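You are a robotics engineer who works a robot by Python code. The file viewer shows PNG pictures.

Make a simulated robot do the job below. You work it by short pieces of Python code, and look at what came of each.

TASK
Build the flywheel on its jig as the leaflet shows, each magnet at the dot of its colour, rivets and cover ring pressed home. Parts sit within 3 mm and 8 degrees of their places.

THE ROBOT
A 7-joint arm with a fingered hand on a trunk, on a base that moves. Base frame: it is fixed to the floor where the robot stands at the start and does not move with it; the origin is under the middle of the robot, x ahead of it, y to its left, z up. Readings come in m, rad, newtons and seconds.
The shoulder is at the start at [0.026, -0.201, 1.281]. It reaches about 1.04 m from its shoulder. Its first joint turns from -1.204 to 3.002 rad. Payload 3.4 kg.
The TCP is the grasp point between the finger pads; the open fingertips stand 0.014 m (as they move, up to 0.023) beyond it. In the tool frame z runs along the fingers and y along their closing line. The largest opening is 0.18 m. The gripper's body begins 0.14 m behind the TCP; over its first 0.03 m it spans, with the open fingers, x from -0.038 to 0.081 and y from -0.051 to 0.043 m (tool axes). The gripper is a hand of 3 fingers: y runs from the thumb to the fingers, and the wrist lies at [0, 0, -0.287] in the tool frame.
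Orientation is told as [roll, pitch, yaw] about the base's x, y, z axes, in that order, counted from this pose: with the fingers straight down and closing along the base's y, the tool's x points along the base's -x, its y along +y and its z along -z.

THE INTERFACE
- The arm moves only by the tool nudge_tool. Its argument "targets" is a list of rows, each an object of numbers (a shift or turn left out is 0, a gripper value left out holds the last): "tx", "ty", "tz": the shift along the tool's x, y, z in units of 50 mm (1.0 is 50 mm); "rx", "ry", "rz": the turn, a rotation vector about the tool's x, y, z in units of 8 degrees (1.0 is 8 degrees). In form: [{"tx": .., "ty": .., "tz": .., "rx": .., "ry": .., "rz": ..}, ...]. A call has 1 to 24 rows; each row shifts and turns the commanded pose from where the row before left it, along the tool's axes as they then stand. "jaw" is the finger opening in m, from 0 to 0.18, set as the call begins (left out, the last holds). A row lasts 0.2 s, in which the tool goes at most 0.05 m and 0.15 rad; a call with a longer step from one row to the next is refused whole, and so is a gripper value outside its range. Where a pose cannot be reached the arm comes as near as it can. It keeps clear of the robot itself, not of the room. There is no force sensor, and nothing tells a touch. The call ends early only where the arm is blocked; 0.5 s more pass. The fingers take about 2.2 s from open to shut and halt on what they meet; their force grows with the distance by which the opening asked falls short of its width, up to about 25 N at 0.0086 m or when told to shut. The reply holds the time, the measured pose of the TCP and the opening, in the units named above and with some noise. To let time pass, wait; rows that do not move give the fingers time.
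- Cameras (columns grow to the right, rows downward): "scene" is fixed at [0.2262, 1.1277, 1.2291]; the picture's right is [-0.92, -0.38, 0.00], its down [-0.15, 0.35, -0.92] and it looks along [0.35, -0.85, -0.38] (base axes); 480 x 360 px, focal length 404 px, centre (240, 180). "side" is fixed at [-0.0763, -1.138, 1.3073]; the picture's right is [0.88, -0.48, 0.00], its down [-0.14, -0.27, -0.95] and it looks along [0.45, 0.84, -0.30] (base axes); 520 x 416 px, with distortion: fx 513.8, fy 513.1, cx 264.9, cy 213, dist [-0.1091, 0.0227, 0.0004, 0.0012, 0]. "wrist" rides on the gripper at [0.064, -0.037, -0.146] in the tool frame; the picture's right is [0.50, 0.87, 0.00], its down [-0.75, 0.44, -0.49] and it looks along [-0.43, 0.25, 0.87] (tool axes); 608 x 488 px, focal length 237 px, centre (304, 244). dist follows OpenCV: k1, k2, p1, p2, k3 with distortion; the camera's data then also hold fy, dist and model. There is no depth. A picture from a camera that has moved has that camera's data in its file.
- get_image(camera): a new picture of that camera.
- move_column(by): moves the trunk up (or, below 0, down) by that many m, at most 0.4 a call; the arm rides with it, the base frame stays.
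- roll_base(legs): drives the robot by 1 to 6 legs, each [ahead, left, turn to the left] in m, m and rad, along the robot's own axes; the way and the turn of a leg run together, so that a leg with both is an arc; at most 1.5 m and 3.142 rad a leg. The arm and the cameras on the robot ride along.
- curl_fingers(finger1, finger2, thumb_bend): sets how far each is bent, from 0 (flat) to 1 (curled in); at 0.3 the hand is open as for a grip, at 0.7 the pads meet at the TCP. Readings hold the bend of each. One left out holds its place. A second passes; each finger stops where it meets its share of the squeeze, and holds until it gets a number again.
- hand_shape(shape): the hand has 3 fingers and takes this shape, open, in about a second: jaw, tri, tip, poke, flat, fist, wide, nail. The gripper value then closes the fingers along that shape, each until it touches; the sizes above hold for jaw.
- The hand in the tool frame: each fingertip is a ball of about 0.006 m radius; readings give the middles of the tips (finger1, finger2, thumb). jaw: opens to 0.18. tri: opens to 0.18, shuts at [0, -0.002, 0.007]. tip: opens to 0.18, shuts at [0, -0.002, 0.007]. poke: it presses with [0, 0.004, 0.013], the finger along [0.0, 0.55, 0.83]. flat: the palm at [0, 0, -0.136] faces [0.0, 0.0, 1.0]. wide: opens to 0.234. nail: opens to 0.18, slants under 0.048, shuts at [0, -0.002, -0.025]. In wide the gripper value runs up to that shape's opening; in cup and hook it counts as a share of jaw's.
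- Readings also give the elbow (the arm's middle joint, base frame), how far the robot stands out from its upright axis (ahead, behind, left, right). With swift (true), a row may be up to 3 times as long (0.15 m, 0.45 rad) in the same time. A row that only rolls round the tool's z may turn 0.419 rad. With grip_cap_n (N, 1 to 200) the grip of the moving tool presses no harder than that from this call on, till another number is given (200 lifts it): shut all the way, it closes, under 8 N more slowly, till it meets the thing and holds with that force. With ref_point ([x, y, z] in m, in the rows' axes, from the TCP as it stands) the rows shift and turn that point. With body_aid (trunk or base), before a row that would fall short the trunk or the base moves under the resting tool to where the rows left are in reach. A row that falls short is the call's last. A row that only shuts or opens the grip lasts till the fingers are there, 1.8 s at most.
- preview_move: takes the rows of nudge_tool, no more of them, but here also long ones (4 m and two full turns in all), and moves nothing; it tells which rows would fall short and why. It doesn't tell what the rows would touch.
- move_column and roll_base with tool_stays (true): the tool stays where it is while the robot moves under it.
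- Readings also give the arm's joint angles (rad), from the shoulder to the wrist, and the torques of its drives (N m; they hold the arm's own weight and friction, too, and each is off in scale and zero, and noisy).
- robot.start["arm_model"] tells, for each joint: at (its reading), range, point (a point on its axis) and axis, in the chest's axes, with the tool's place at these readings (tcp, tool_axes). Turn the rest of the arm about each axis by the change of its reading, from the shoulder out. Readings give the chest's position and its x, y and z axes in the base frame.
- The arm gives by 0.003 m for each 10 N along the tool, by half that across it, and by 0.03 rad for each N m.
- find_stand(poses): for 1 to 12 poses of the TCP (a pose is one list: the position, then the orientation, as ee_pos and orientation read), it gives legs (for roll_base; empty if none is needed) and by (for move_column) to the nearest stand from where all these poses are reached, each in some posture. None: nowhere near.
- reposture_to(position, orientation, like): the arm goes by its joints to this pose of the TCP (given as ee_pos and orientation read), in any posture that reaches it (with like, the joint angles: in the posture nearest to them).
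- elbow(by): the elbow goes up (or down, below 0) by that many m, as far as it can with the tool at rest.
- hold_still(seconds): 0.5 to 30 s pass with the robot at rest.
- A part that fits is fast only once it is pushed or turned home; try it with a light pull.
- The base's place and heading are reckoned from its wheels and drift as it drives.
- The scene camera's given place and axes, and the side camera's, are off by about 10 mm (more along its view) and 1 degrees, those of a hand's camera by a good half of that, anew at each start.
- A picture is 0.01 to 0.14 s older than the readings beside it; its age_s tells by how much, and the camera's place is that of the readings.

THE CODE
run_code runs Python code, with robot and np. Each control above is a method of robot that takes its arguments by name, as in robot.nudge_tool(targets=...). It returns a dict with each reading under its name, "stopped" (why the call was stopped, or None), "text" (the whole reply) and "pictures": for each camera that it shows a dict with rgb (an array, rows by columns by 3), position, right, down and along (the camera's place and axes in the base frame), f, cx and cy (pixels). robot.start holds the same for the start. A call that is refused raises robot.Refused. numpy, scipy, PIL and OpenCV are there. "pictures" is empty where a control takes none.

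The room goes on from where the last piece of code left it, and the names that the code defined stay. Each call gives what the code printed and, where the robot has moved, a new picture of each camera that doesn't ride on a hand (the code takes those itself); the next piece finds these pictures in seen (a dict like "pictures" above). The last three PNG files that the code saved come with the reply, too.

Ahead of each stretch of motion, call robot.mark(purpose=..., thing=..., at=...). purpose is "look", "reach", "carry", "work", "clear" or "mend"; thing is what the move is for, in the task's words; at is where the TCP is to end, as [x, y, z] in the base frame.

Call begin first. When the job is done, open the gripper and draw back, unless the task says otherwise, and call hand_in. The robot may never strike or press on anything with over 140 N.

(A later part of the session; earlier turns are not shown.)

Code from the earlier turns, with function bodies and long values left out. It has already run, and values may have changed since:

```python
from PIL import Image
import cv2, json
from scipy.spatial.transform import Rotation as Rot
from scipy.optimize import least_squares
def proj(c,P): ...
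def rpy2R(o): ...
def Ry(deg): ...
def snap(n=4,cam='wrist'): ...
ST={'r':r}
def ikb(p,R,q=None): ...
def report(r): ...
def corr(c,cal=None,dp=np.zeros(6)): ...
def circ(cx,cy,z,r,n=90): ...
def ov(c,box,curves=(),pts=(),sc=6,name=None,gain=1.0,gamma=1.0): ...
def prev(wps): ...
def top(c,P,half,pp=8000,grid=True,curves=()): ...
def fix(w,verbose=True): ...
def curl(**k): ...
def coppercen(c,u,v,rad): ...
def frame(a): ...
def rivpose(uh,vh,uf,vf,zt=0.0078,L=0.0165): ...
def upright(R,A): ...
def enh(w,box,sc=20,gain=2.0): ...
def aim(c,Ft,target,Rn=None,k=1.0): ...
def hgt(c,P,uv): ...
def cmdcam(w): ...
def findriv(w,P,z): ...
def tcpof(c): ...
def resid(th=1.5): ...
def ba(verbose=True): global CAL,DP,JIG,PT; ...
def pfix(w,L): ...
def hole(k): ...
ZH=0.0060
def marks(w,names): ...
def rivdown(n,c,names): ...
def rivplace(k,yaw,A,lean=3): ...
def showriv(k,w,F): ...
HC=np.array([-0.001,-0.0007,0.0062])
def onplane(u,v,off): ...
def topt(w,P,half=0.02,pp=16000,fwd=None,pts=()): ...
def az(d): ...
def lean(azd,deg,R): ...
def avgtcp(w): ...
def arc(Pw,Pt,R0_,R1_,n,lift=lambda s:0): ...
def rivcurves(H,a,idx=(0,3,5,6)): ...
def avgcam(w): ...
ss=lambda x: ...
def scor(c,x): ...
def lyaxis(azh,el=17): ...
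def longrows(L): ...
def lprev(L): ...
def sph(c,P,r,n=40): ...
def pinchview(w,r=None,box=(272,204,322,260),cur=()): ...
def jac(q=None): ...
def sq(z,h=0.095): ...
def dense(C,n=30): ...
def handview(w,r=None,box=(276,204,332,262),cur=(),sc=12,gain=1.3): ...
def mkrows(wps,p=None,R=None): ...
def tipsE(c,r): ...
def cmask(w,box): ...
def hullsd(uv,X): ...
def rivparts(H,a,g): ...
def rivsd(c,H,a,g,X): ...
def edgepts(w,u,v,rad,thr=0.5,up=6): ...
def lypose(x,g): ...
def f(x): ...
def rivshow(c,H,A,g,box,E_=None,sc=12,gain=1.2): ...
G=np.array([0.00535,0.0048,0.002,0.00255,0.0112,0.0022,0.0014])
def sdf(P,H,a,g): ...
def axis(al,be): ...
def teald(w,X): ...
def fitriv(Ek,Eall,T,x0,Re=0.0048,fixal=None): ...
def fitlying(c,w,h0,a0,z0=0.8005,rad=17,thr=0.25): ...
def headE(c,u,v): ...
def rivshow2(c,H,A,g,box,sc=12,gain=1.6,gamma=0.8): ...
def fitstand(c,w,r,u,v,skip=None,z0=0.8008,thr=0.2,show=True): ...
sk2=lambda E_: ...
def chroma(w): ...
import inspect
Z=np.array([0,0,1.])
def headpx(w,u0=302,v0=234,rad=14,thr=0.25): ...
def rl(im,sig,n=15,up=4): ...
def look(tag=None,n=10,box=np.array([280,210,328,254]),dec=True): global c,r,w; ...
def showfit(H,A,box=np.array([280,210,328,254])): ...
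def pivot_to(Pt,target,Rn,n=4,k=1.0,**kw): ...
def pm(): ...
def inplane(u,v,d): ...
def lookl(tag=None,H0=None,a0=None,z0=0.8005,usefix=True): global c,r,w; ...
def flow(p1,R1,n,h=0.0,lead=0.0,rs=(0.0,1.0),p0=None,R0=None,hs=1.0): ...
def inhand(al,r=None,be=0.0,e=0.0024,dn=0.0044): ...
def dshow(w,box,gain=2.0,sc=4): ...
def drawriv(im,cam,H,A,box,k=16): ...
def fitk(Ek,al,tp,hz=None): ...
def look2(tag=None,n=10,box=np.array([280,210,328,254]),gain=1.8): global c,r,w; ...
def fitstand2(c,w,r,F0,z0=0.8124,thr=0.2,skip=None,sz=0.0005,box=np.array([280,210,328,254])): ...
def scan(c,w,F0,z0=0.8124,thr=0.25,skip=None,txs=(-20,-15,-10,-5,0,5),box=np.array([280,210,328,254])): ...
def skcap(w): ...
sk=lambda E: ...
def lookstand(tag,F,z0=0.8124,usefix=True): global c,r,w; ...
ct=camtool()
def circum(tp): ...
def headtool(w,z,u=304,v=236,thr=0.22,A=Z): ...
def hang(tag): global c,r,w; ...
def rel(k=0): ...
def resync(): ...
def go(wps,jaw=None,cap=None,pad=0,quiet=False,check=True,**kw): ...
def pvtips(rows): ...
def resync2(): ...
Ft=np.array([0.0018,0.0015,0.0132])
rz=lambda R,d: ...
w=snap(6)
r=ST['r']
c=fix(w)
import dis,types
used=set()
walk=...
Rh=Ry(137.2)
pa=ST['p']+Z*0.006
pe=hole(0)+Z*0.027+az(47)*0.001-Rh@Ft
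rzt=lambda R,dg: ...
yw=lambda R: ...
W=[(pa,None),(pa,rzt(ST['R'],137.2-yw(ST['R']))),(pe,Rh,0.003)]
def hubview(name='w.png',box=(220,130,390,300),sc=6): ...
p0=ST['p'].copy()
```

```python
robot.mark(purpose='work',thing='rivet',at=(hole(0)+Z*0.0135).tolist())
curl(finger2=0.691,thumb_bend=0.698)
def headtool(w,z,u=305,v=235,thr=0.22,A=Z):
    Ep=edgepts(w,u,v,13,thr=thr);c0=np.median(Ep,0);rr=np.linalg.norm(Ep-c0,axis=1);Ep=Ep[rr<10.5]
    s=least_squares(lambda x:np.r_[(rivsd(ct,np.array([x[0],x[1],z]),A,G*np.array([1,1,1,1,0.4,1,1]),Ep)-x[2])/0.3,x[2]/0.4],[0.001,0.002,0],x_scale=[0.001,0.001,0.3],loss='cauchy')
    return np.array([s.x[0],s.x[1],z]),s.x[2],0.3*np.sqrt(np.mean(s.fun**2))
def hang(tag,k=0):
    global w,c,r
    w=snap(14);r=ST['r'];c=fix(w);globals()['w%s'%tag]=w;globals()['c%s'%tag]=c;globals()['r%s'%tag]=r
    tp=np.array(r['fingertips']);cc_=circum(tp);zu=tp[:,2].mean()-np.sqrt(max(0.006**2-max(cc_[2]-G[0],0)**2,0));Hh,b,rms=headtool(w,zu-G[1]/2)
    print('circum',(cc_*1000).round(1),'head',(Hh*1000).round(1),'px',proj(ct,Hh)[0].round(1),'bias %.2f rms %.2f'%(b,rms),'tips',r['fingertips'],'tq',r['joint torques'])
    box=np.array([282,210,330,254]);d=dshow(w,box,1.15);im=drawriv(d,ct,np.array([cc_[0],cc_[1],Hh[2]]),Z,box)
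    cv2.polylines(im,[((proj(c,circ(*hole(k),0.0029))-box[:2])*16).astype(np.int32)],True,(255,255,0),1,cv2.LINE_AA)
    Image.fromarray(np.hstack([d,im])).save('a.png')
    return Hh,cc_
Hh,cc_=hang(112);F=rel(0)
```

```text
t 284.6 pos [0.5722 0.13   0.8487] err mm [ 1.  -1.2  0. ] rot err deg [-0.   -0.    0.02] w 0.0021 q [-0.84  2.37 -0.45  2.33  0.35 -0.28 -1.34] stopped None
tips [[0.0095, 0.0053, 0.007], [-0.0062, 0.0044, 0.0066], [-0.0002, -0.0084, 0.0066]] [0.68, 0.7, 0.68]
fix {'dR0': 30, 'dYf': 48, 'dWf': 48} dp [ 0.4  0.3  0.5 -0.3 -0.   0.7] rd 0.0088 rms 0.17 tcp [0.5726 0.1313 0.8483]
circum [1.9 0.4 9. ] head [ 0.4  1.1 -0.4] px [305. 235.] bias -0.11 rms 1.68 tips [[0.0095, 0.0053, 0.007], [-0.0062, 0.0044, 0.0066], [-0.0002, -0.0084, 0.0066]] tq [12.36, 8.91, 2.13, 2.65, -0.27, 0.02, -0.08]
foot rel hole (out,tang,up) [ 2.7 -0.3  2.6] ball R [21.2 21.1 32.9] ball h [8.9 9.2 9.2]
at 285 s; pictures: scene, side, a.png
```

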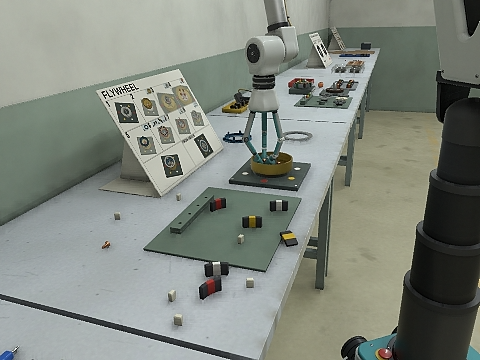

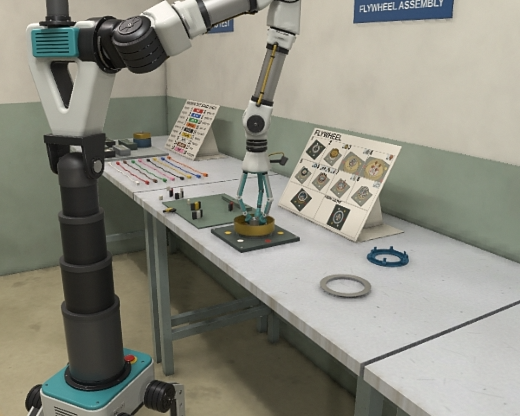

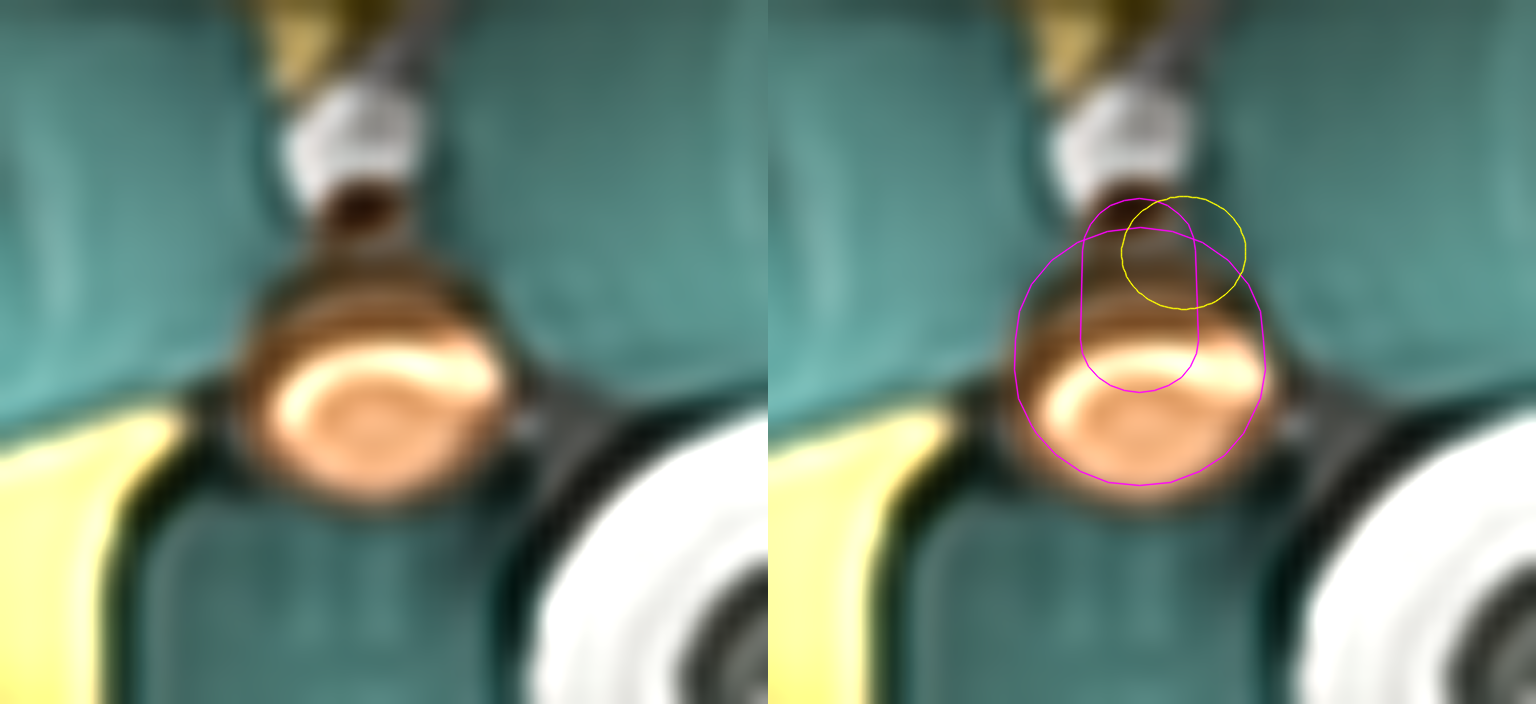

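```python
curl(finger2=0.685)
Hh,cc_=hang(113);F=rel(0)
```

```text
t 285.7 pos [0.5722 0.13   0.8488] err mm [ 1.  -1.2  0.1] rot err deg [-0.   -0.    0.02] w 0.0018 q [-0.84  2.37 -0.45  2.33  0.35 -0.28 -1.34] stopped None
tips [[0.0095, 0.0053, 0.007], [-0.0088, 0.0055, 0.0069], [-0.0002, -0.0084, 0.0066]] [0.68, 0.68, 0.68]
fix {'dR0': 30, 'dYf': 48, 'dWf': 48} dp [ 0.4  0.3  0.6 -0.3 -0.   0.7] rd 0.0088 rms 0.17 tcp [0.5726 0.1312 0.8484]
circum [0.3 1.5 9.9] head [-0.1  0.7  0.6] px [304.2 234.6] bias -0.05 rms 1.98 tips [[0.0095, 0.0053, 0.007], [-0.0088, 0.0055, 0.0069], [-0.0002, -0.0084, 0.0066]] tq [12.22, 9.19, 2.22, 2.35, -0.29, 0.04, -0.09]
foot rel hole (out,tang,up) [2.3 0.7 1.7] ball R [21.2 21.1 32.9] ball h [8.9 9.  9.2]
at 286 s; pictures: scene, side, a.png
```

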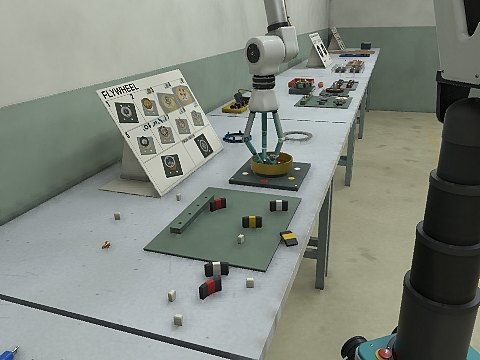

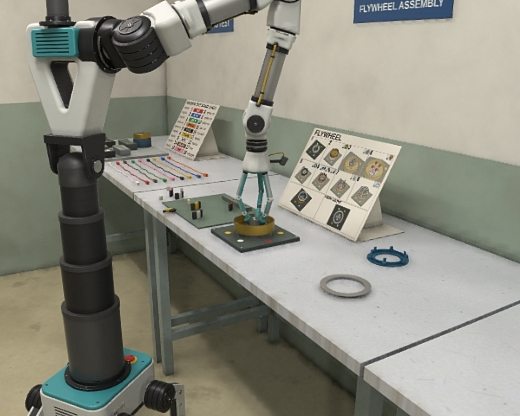

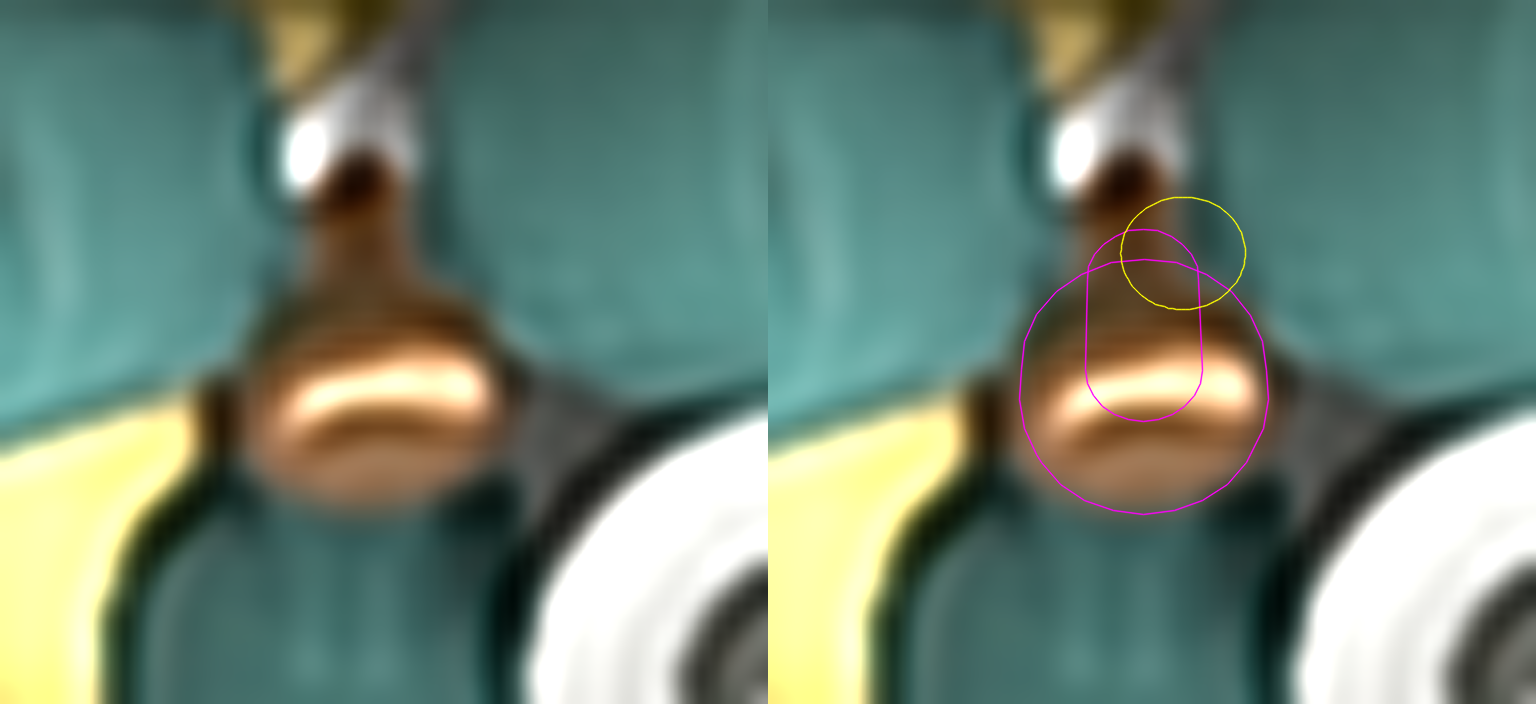

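```python
curl(finger1=0.697,thumb_bend=0.711)
Hh,cc_=hang(114);F=rel(0)
```

```text
t 287.1 pos [0.5724 0.1301 0.8487] err mm [ 1.2 -1.1  0. ] rot err deg [-0.   -0.    0.02] w 0.0001 q [-0.84  2.37 -0.45  2.33  0.35 -0.28 -1.34] stopped None
tips [[0.0082, 0.0048, 0.008], [-0.0089, 0.0049, 0.0082], [-0.0004, -0.0043, 0.0056]] [0.69, 0.68, 0.71]
fix {'dR0': 30, 'dYf': 48, 'dWf': 48} dp [ 0.4  0.3  0.6 -0.3 -0.   0.6] rd 0.0088 rms 0.17 tcp [0.5728 0.1314 0.8483]
circum [-0.4  4.3  8.6] head [-1.8  6.6 -0.2] px [310.3 240.8] bias 0.21 rms 0.36 tips [[0.0082, 0.0048, 0.008], [-0.0089, 0.0049, 0.0082], [-0.0004, -0.0043, 0.0056]] tq [11.81, 8.51, 1.75, 2.67, -0.32, 0.13, -0.03]
foot rel hole (out,tang,up) [-1.7  1.8  2.4] ball R [21.4 21.8 29. ] ball h [ 7.8  7.6 10.2]
at 287 s; pictures: scene, side, a.png
```

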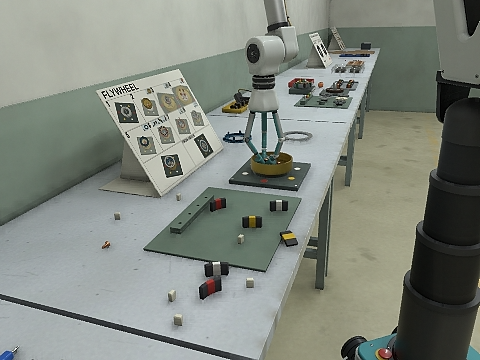

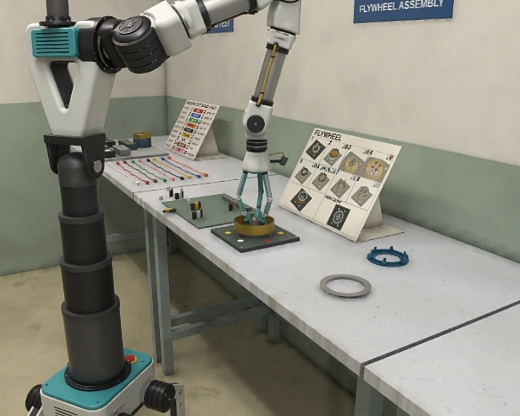

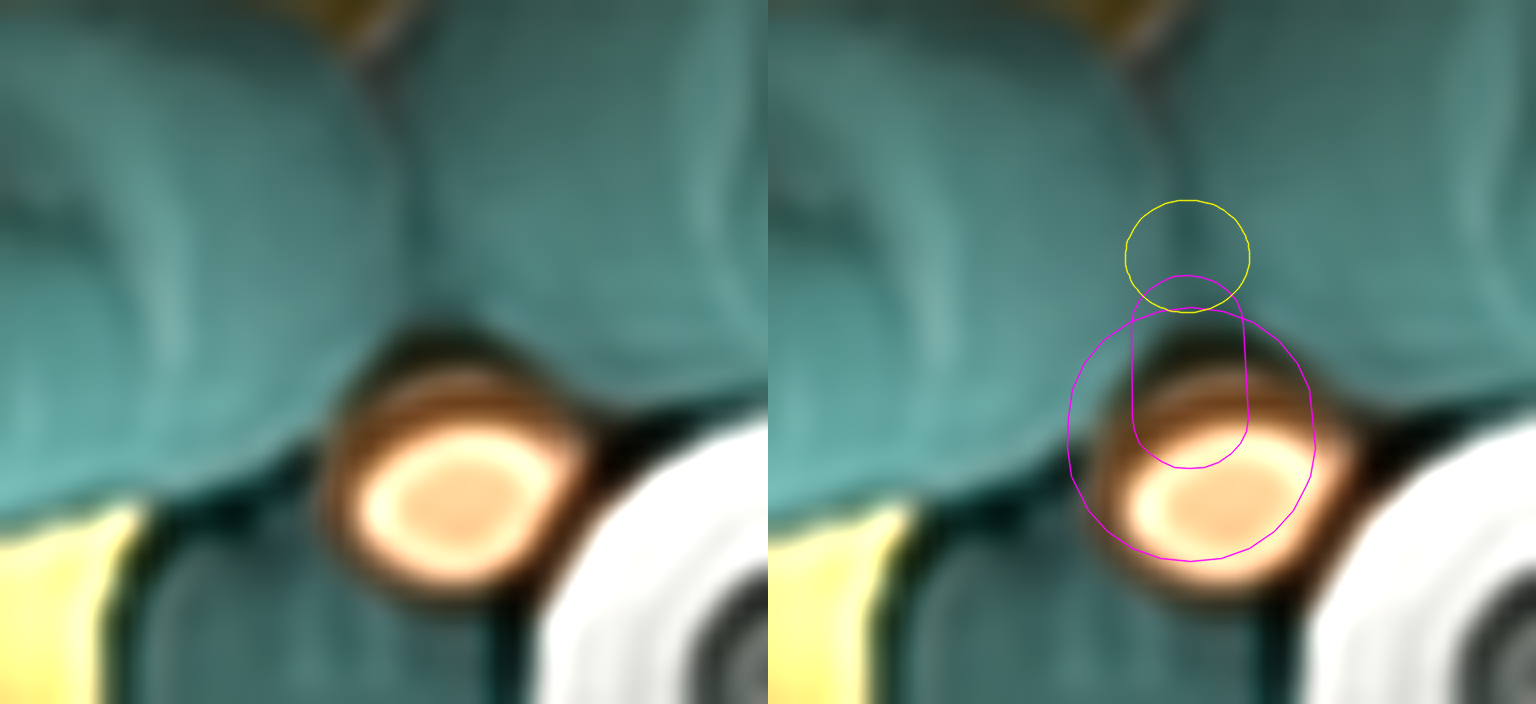

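```python
go([(ST['p']-Z*0.0013,None,0.0007)])
curl(thumb_bend=0.701)
Hh,cc_=hang(115);F=rel(0);print('hole in tool',(c['Rt'].T@(hole(0)-c['tcp'])*1000).round(1))
```

```text
t 288.1 pos [0.5724 0.1306 0.8485] err mm [ 1.2 -0.6  1.1] rot err deg [-0.   -0.    0.02] w 0.0001 q [-0.84  2.37 -0.45  2.33  0.35 -0.28 -1.34] stopped None
t 289.1 pos [0.5723 0.1305 0.8485] err mm [ 1.1 -0.7  1.1] rot err deg [-0.   -0.    0.02] w 0.0001 q [-0.84  2.37 -0.45  2.33  0.35 -0.28 -1.34] stopped None
tips [[0.0071, 0.0038, 0.0082], [-0.01, 0.0065, 0.0076], [0.0, -0.0056, 0.0073]] [0.69, 0.68, 0.7]
fix {'dR0': 30, 'dYf': 48, 'dWf': 48} dp [-0.1 -0.5  0.4 -0.9  0.3  0.8] rd 0.0088 rms 0.17 tcp [0.5726 0.132  0.8478]
circum [-1.8  3.1  8.9] head [-2.3  6.5  0.5] px [309.8 240.8] bias 0.57 rms 0.38 tips [[0.0071, 0.0038, 0.0082], [-0.01, 0.0065, 0.0076], [0.0, -0.0056, 0.0073]] tq [12.11, 8.74, 2.0, 2.31, -0.3, 0.05, -0.06]
foot rel hole (out,tang,up) [-0.8  3.3  1.2] ball R [22.1 21.4 30.6] ball h [7.1 7.7 8. ]
hole in tool [ 1.2  4.  15.3]
at 289 s; pictures: scene, side, a.png
```

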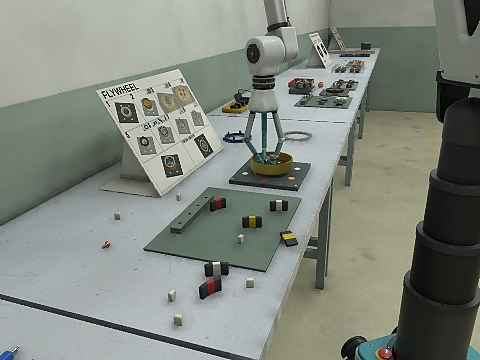

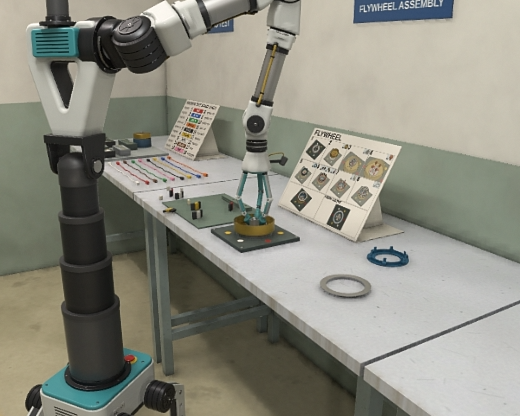

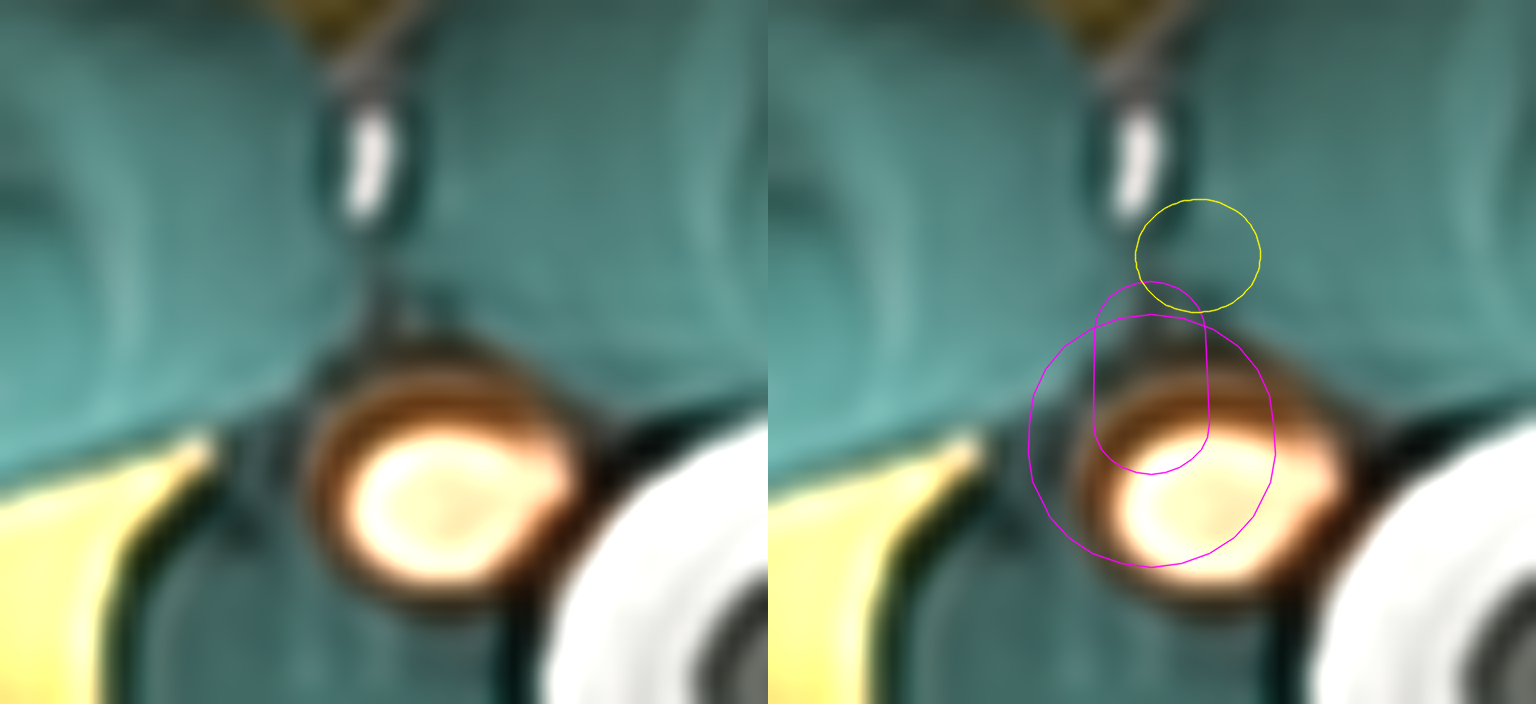

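```python
go([(ST['p']+ST['R']@np.array([0.002,0.0005,0]),None,0.0007),(ST['p']+ST['R']@np.array([0.002,0.0005,0.0005]),None,0.0007)])
Hh,cc_=hang(116);F=rel(0);print('hole in tool',(c['Rt'].T@(hole(0)-c['tcp'])*1000).round(1))
```

```text
t 290.2 pos [0.5732 0.131  0.8473] err mm [0.8 1.5 0.4] rot err deg [-0.   -0.    0.02] w 0.0001 q [-0.84  2.37 -0.45  2.32  0.35 -0.28 -1.34] stopped None
fix {'dR0': 31, 'dYf': 48, 'dWf': 48} dp [ 0.4 -0.   0.6 -0.4 -0.2  1.4] rd 0.0088 rms 0.17 tcp [0.5738 0.1297 0.8464]
circum [-1.8  3.1  8.9] head [-2.1  6.2  0.5] px [309.5 240.4] bias 0.76 rms 0.58 tips [[0.0071, 0.0038, 0.0082], [-0.01, 0.0065, 0.0076], [0.0, -0.0056, 0.0073]] tq [11.68, 8.6, 1.85, 2.37, -0.35, -0.05, -0.08]
foot rel hole (out,tang,up) [-1.6  0.8 -0.2] ball R [22.1 19.5 29.8] ball h [5.7 6.2 6.5]
hole in tool [-1.2  3.1 13.9]
at 290 s; pictures: scene, side, a.png
```

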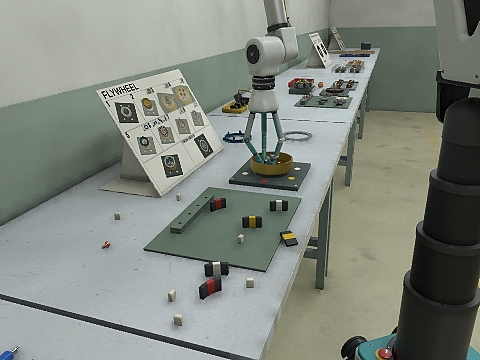

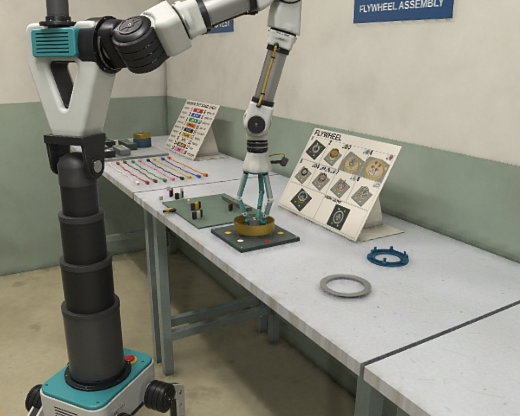

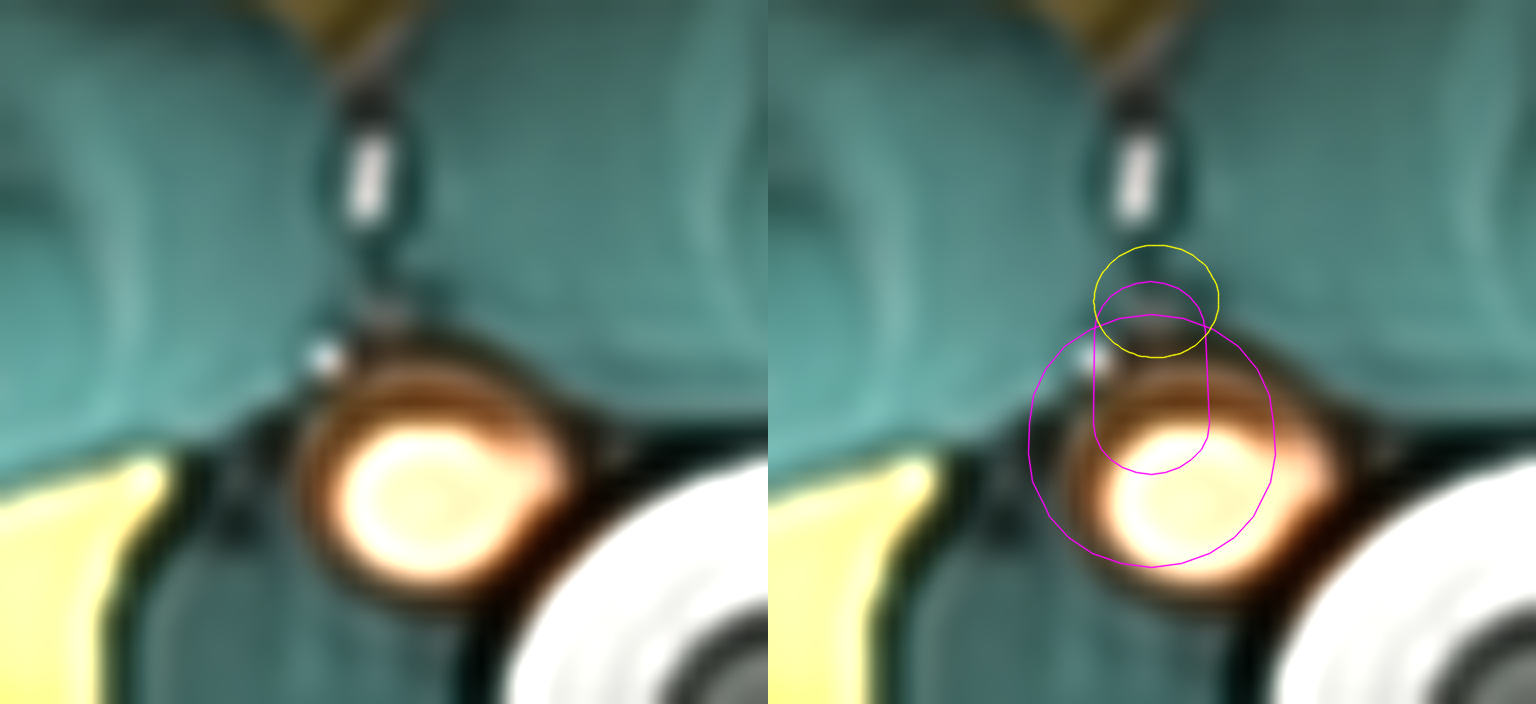

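```python
curl(finger1=0.689,finger2=0.676,thumb_bend=0.697)
Hh,cc_=hang(117);F=rel(0);print('hole in tool',(c['Rt'].T@(hole(0)-c['tcp'])*1000).round(1))
```

```text
t 291.3 pos [0.5733 0.1308 0.8472] err mm [0.9 1.3 0.3] rot err deg [-0.   -0.    0.02] w 0.0017 q [-0.84  2.37 -0.45  2.32  0.35 -0.28 -1.34] stopped None
tips [[0.0086, 0.0048, 0.0065], [-0.012, 0.0067, 0.0079], [-0.0004, -0.0085, 0.0069]] [0.68, 0.67, 0.69]
fix {'dR0': 31, 'dYf': 48, 'dWf': 48} dp [ 0.3 -0.   0.6 -0.5 -0.1  1.4] rd 0.0088 rms 0.17 tcp [0.5737 0.1297 0.8463]
circum [-2.   2.3 10.9] head [-2.   5.8  2.4] px [309.1 238.7] bias 1.27 rms 0.88 tips [[0.0086, 0.0048, 0.0065], [-0.012, 0.0067, 0.0079], [-0.0004, -0.0085, 0.0069]] tq [12.15, 8.73, 2.08, 2.81, -0.29, 0.03, -0.06]
foot rel hole (out,tang,up) [-1.   0.9 -2.2] ball R [21.8 20.3 32.6] ball h [7.4 5.9 6.9]
hole in tool [-1.1  3.1 13.9]
at 291 s; pictures: scene, side, a.png
```

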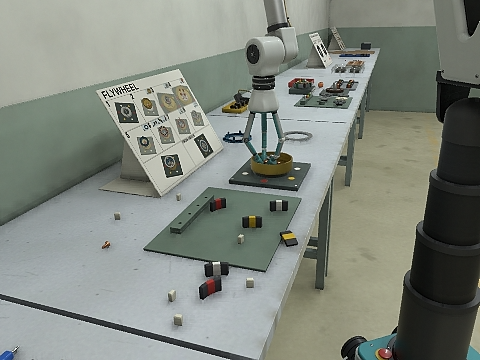

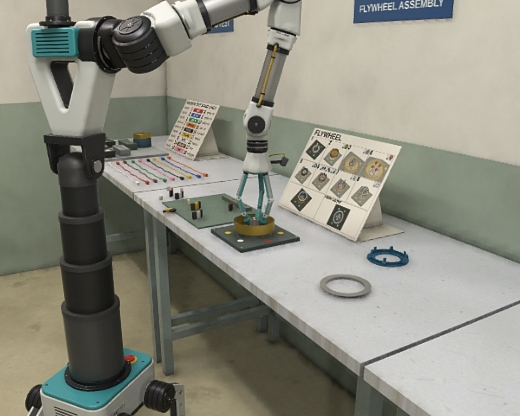

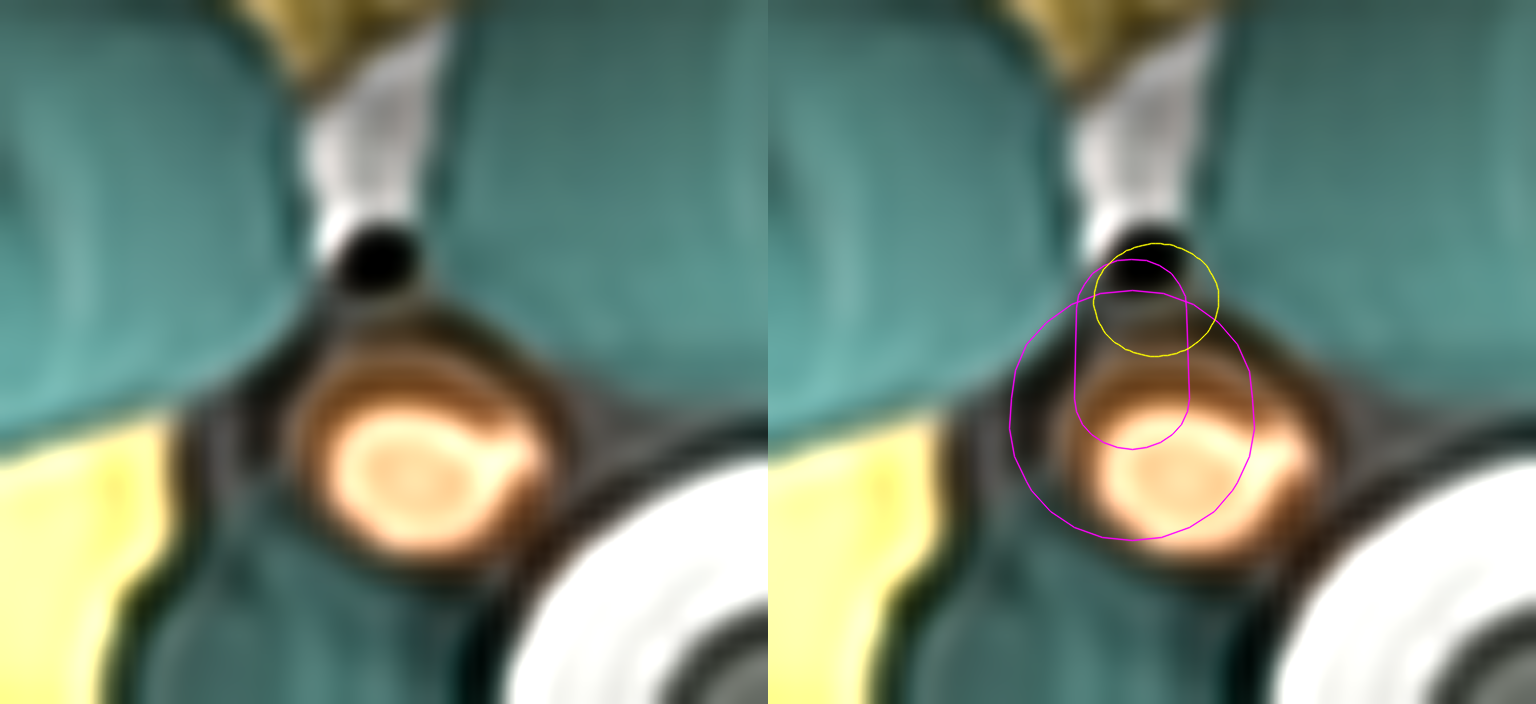

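```python
curl(finger1=0.68,finger2=0.668,thumb_bend=0.69)
Hh,cc_=hang(118);print('hole in tool',(c['Rt'].T@(hole(0)-c['tcp'])*1000).round(1))
box=np.array([282,210,330,254]);d=dshow(w,box,1.15)
Image.fromarray(np.hstack([d,drawriv(d,c,hole(0)+Z*0.0024,-Z,box)])).save('a.png')
```

```text
t 292.2 pos [0.5733 0.1308 0.8472] err mm [0.9 1.3 0.3] rot err deg [-0.   -0.    0.02] w 0.0017 q [-0.84  2.37 -0.45  2.32  0.35 -0.28 -1.34] stopped None
tips [[0.0086, 0.0048, 0.0065], [-0.0136, 0.0073, 0.0076], [-0.0004, -0.0085, 0.0069]] [0.68, 0.66, 0.69]
fix {'dR0': 31, 'dYf': 48, 'dWf': 48} dp [ 0.4 -0.   0.6 -0.5 -0.1  1.3] rd 0.0088 rms 0.17 tcp [0.5738 0.1297 0.8464]
circum [-2.9  2.9 11.6] head [-4.6  4.5  4.6] px [305.6 239.2] bias 0.45 rms 0.30 tips [[0.0086, 0.0048, 0.0065], [-0.0136, 0.0073, 0.0076], [-0.0004, -0.0085, 0.0069]] tq [12.29, 9.01, 2.13, 2.6, -0.29, 0.06, -0.04]
hole in tool [-1.1  3.1 13.9]
at 292 s; pictures: scene, side, a.png
```

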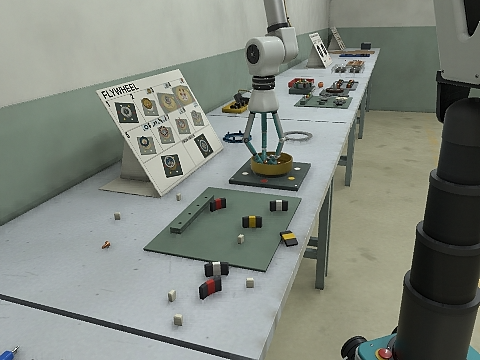

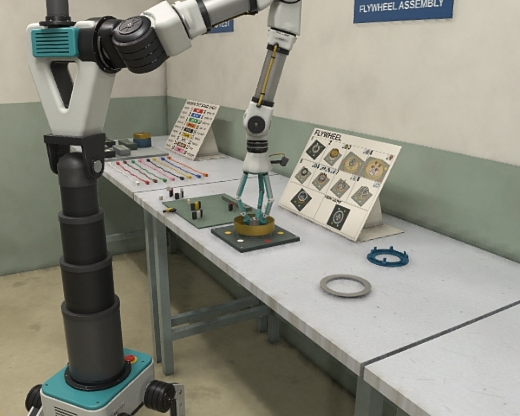

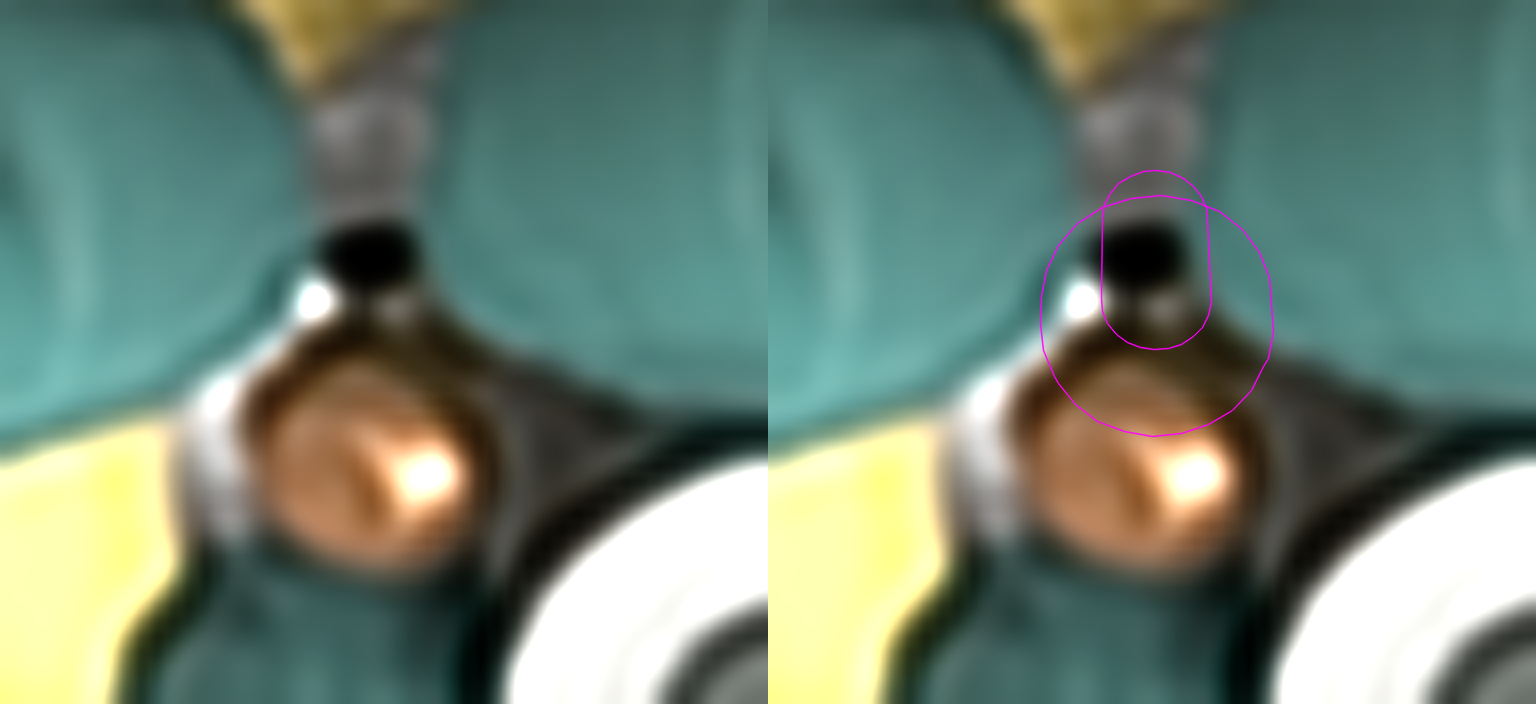

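```python
w=snap(40);w118=w
box=np.array([288,214,324,252])
def views(w,box,g=2.6):
    d=rl(w['rgb'][box[1]:box[3],box[0]:box[2]],1.0,20);d=cv2.resize(d,None,fx=4,fy=4,interpolation=cv2.INTER_CUBIC)
    a=(255*(np.clip(d*g,0,255)/255)**0.7).astype(np.uint8)
    b=cv2.resize(w['rgb'][box[1]:box[3],box[0]:box[2]],None,fx=16,fy=16,interpolation=cv2.INTER_CUBIC);k=(b[...,0]-b[...,1])/(b.sum(2)/3+12)
    return a,np.clip(np.dstack([k*330+120]*3),0,255).astype(np.uint8)
a1,k1=views(w118,box);a0,k0=views(w117,box);a_,k_=views(w116,box)
Image.fromarray(np.vstack([np.hstack([a_,a0,a1]),np.hstack([k_,k0,k1])])).save('a.png')
```

```text
at 292 s; pictures: a.png
```

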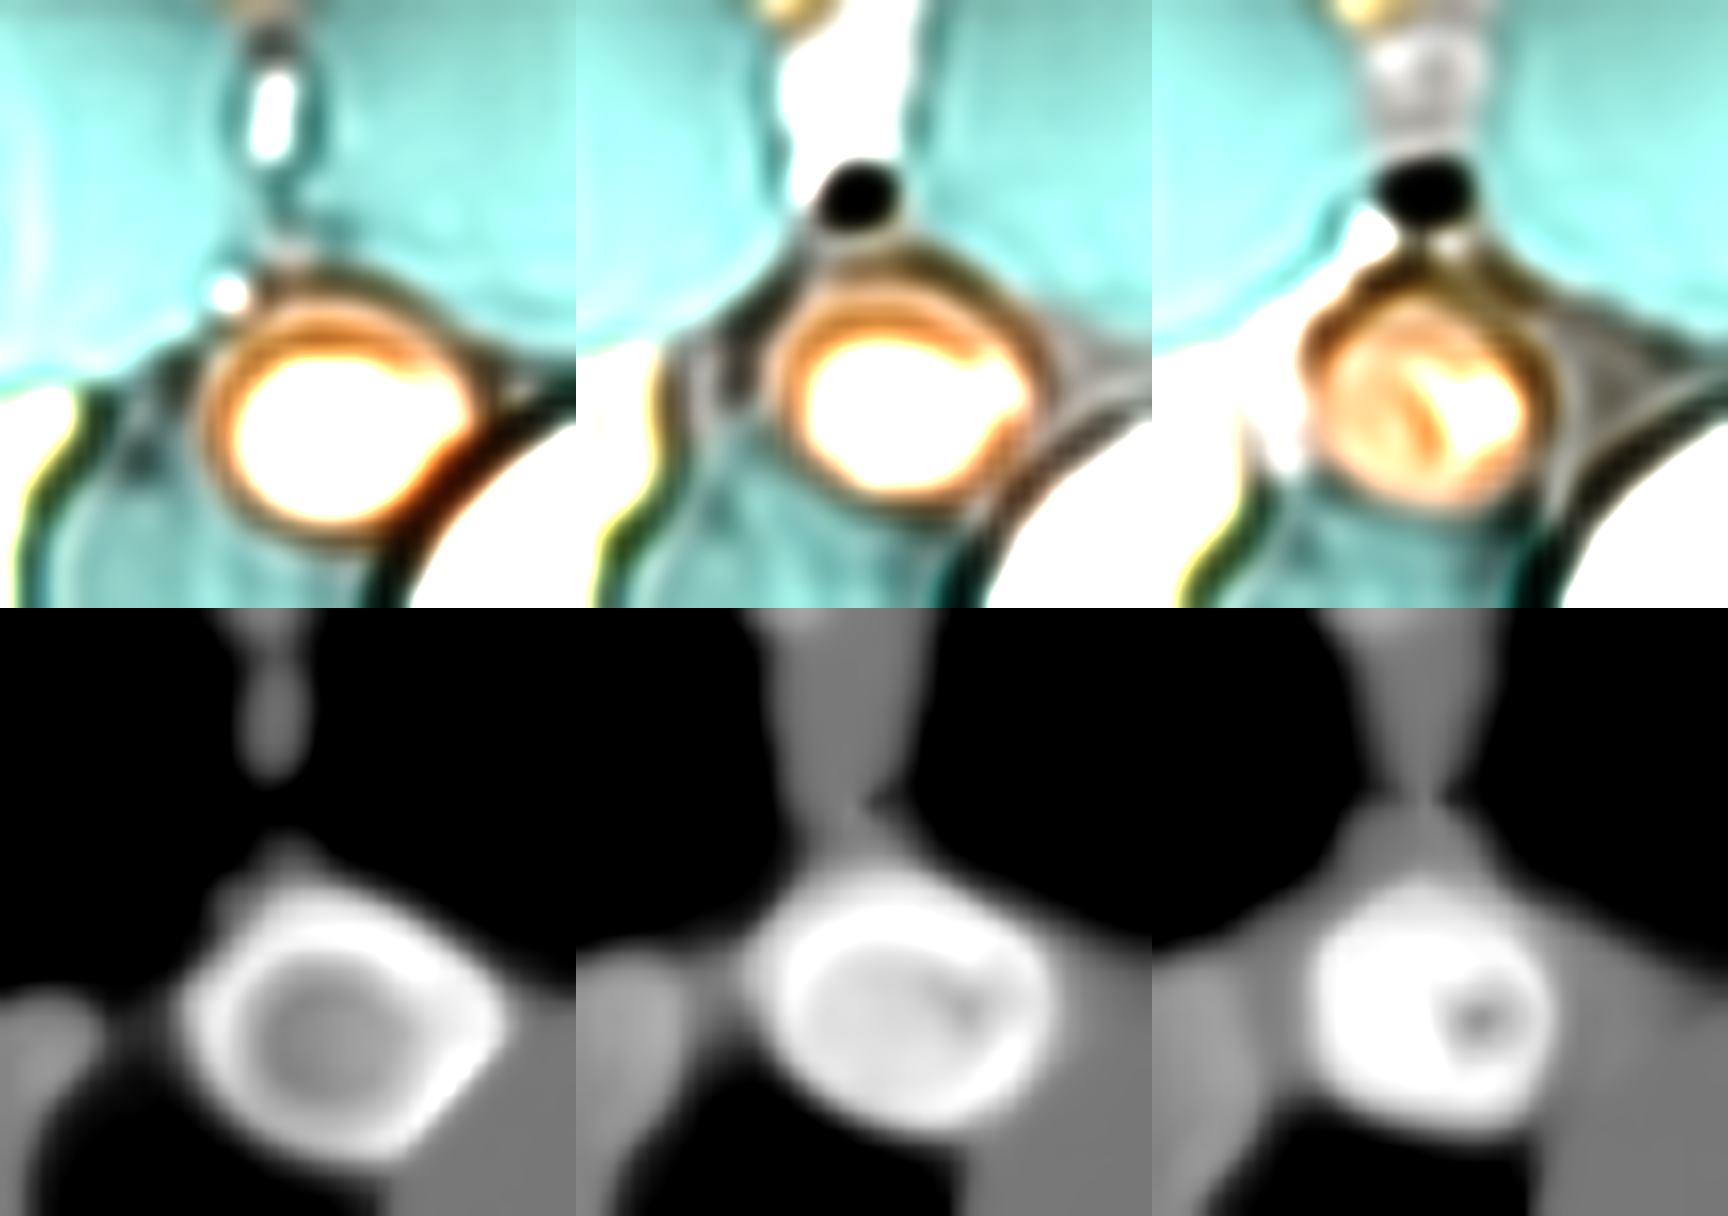

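```python
ims=[]
for ww,cc in [(w110,c110),(w117,c117),(w118,c118)]:
    im=top(cc,hole(0),0.012,24000,grid=False,curves=[circ(*hole(0),0.0029),circ(JIG[0],JIG[1],0.8325,0.0135),circ(JIG[0],JIG[1],0.8325,0.029)]).astype(np.float32)
    ims.append(np.clip(255*(im/200)**0.7,0,255))
ww=dict(w118,rgb=np.clip(w118['rgb']*1.8,0,255));big=ov(dict(c118,rgb=ww['rgb']),(255,185,365,295),sc=8)
Image.fromarray(np.hstack(ims).astype(np.uint8)).save('a.png');Image.fromarray(big).save('b.png')
```

```text
at 292 s; pictures: a.png, b.png
```

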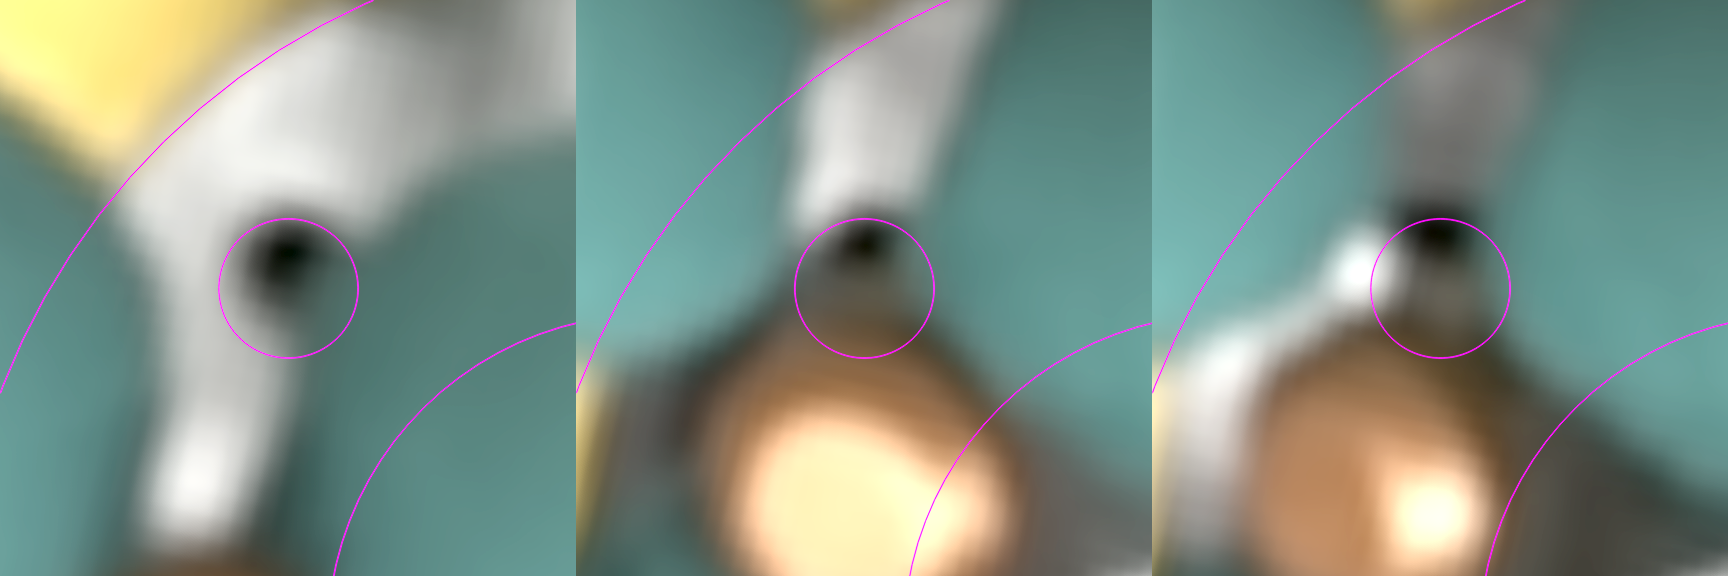

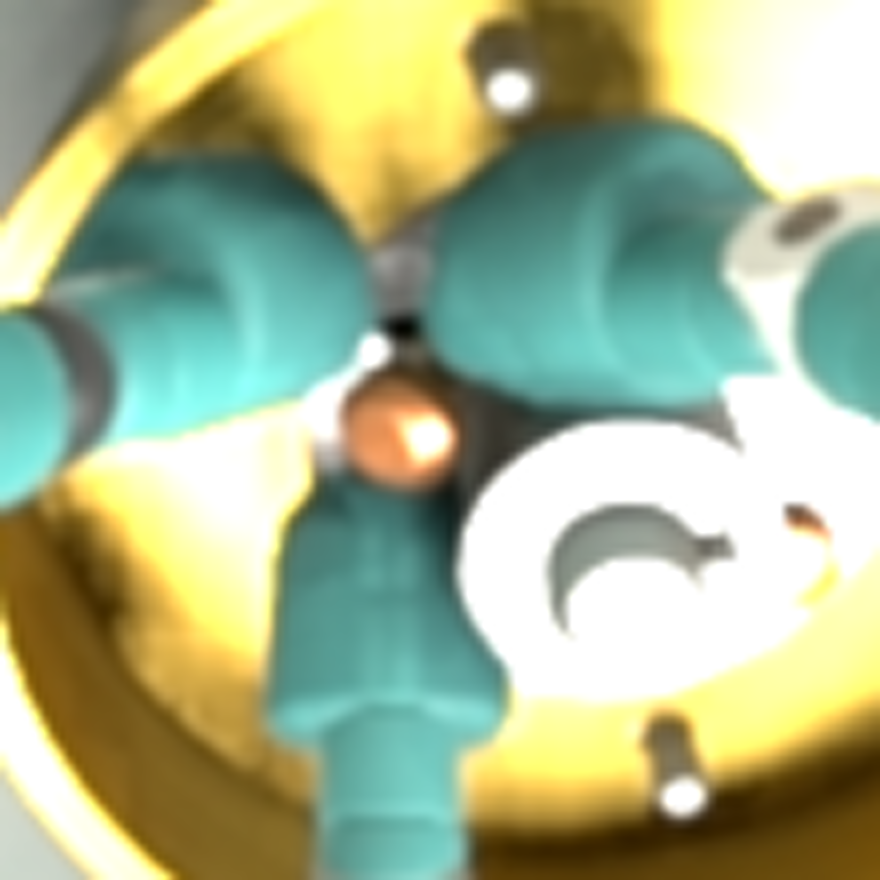

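```python
L=[]
for k,v in list(globals().items()):
    if isinstance(v,dict) and 'rgb' in v and k[0]=='w' and k[1:].isdigit() and v['rgb'].shape[1]==608:
        cc=corr(v);dd=np.r_[JIG[:2],0.8325]-cc['position'];el=np.degrees(np.arccos(-dd[2]/np.linalg.norm(dd)))
        if el<42 and dd@cc['along']>0.05 and np.linalg.norm(dd)<0.3 and int(k[1:])>=12:
            u,vv=proj(cc,np.r_[JIG[:2],0.8325])[0]
            if 30<u<578 and 30<vv<458: L.append((int(k[1:]),round(np.degrees(np.arctan2(-dd[1],-dd[0]))%360),round(el),round(float(np.linalg.norm(dd)),3)))
L.sort();print(L)
```

```text
[(16, 253, 20, 0.216), (17, 252, 22, 0.2), (18, 252, 25, 0.181), (19, 249, 17, 0.217), (24, 243, 29, 0.201), (25, 245, 30, 0.191), (26, 244, 31, 0.188), (27, 244, 30, 0.192), (28, 245, 34, 0.192), (29, 245, 35, 0.188), (30, 245, 35, 0.187), (31, 245, 35, 0.187), (33, 326, 35, 0.193), (61, 237, 41, 0.192), (108, 340, 18, 0.151), (109, 5, 28, 0.222), (110, 1, 26, 0.205), (111, 1, 29, 0.183), (112, 1, 29, 0.183), (113, 1, 29, 0.183), (114, 1, 29, 0.183), (115, 2, 29, 0.183), (116, 360, 30, 0.182), (117, 360, 30, 0.182), (118, 360, 30, 0.182)]
at 292 s; pictures: none, as the robot has not moved
```

```python
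ims=[]
for k in (19,24,33,61,108,109):
    ww=globals()['w%d'%k];cc=fix(ww,verbose=False)
    im=top(cc,np.r_[JIG[:2],0.8325],0.034,8800,grid=False,curves=[circ(*hole(j),0.0029) for j in range(4)]+[circ(JIG[0],JIG[1],0.8325,0.029)]).astype(np.uint8);cv2.putText(im,str(k),(10,30),0,1,(0,255,0),2);ims.append(im)
Image.fromarray(np.vstack([np.hstack(ims[:3]),np.hstack(ims[3:])])).save('a.png');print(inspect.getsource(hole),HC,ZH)
```

```text
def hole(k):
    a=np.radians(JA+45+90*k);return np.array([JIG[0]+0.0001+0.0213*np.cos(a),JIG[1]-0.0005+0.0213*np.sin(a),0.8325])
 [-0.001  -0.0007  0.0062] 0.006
at 292 s; pictures: a.png
```

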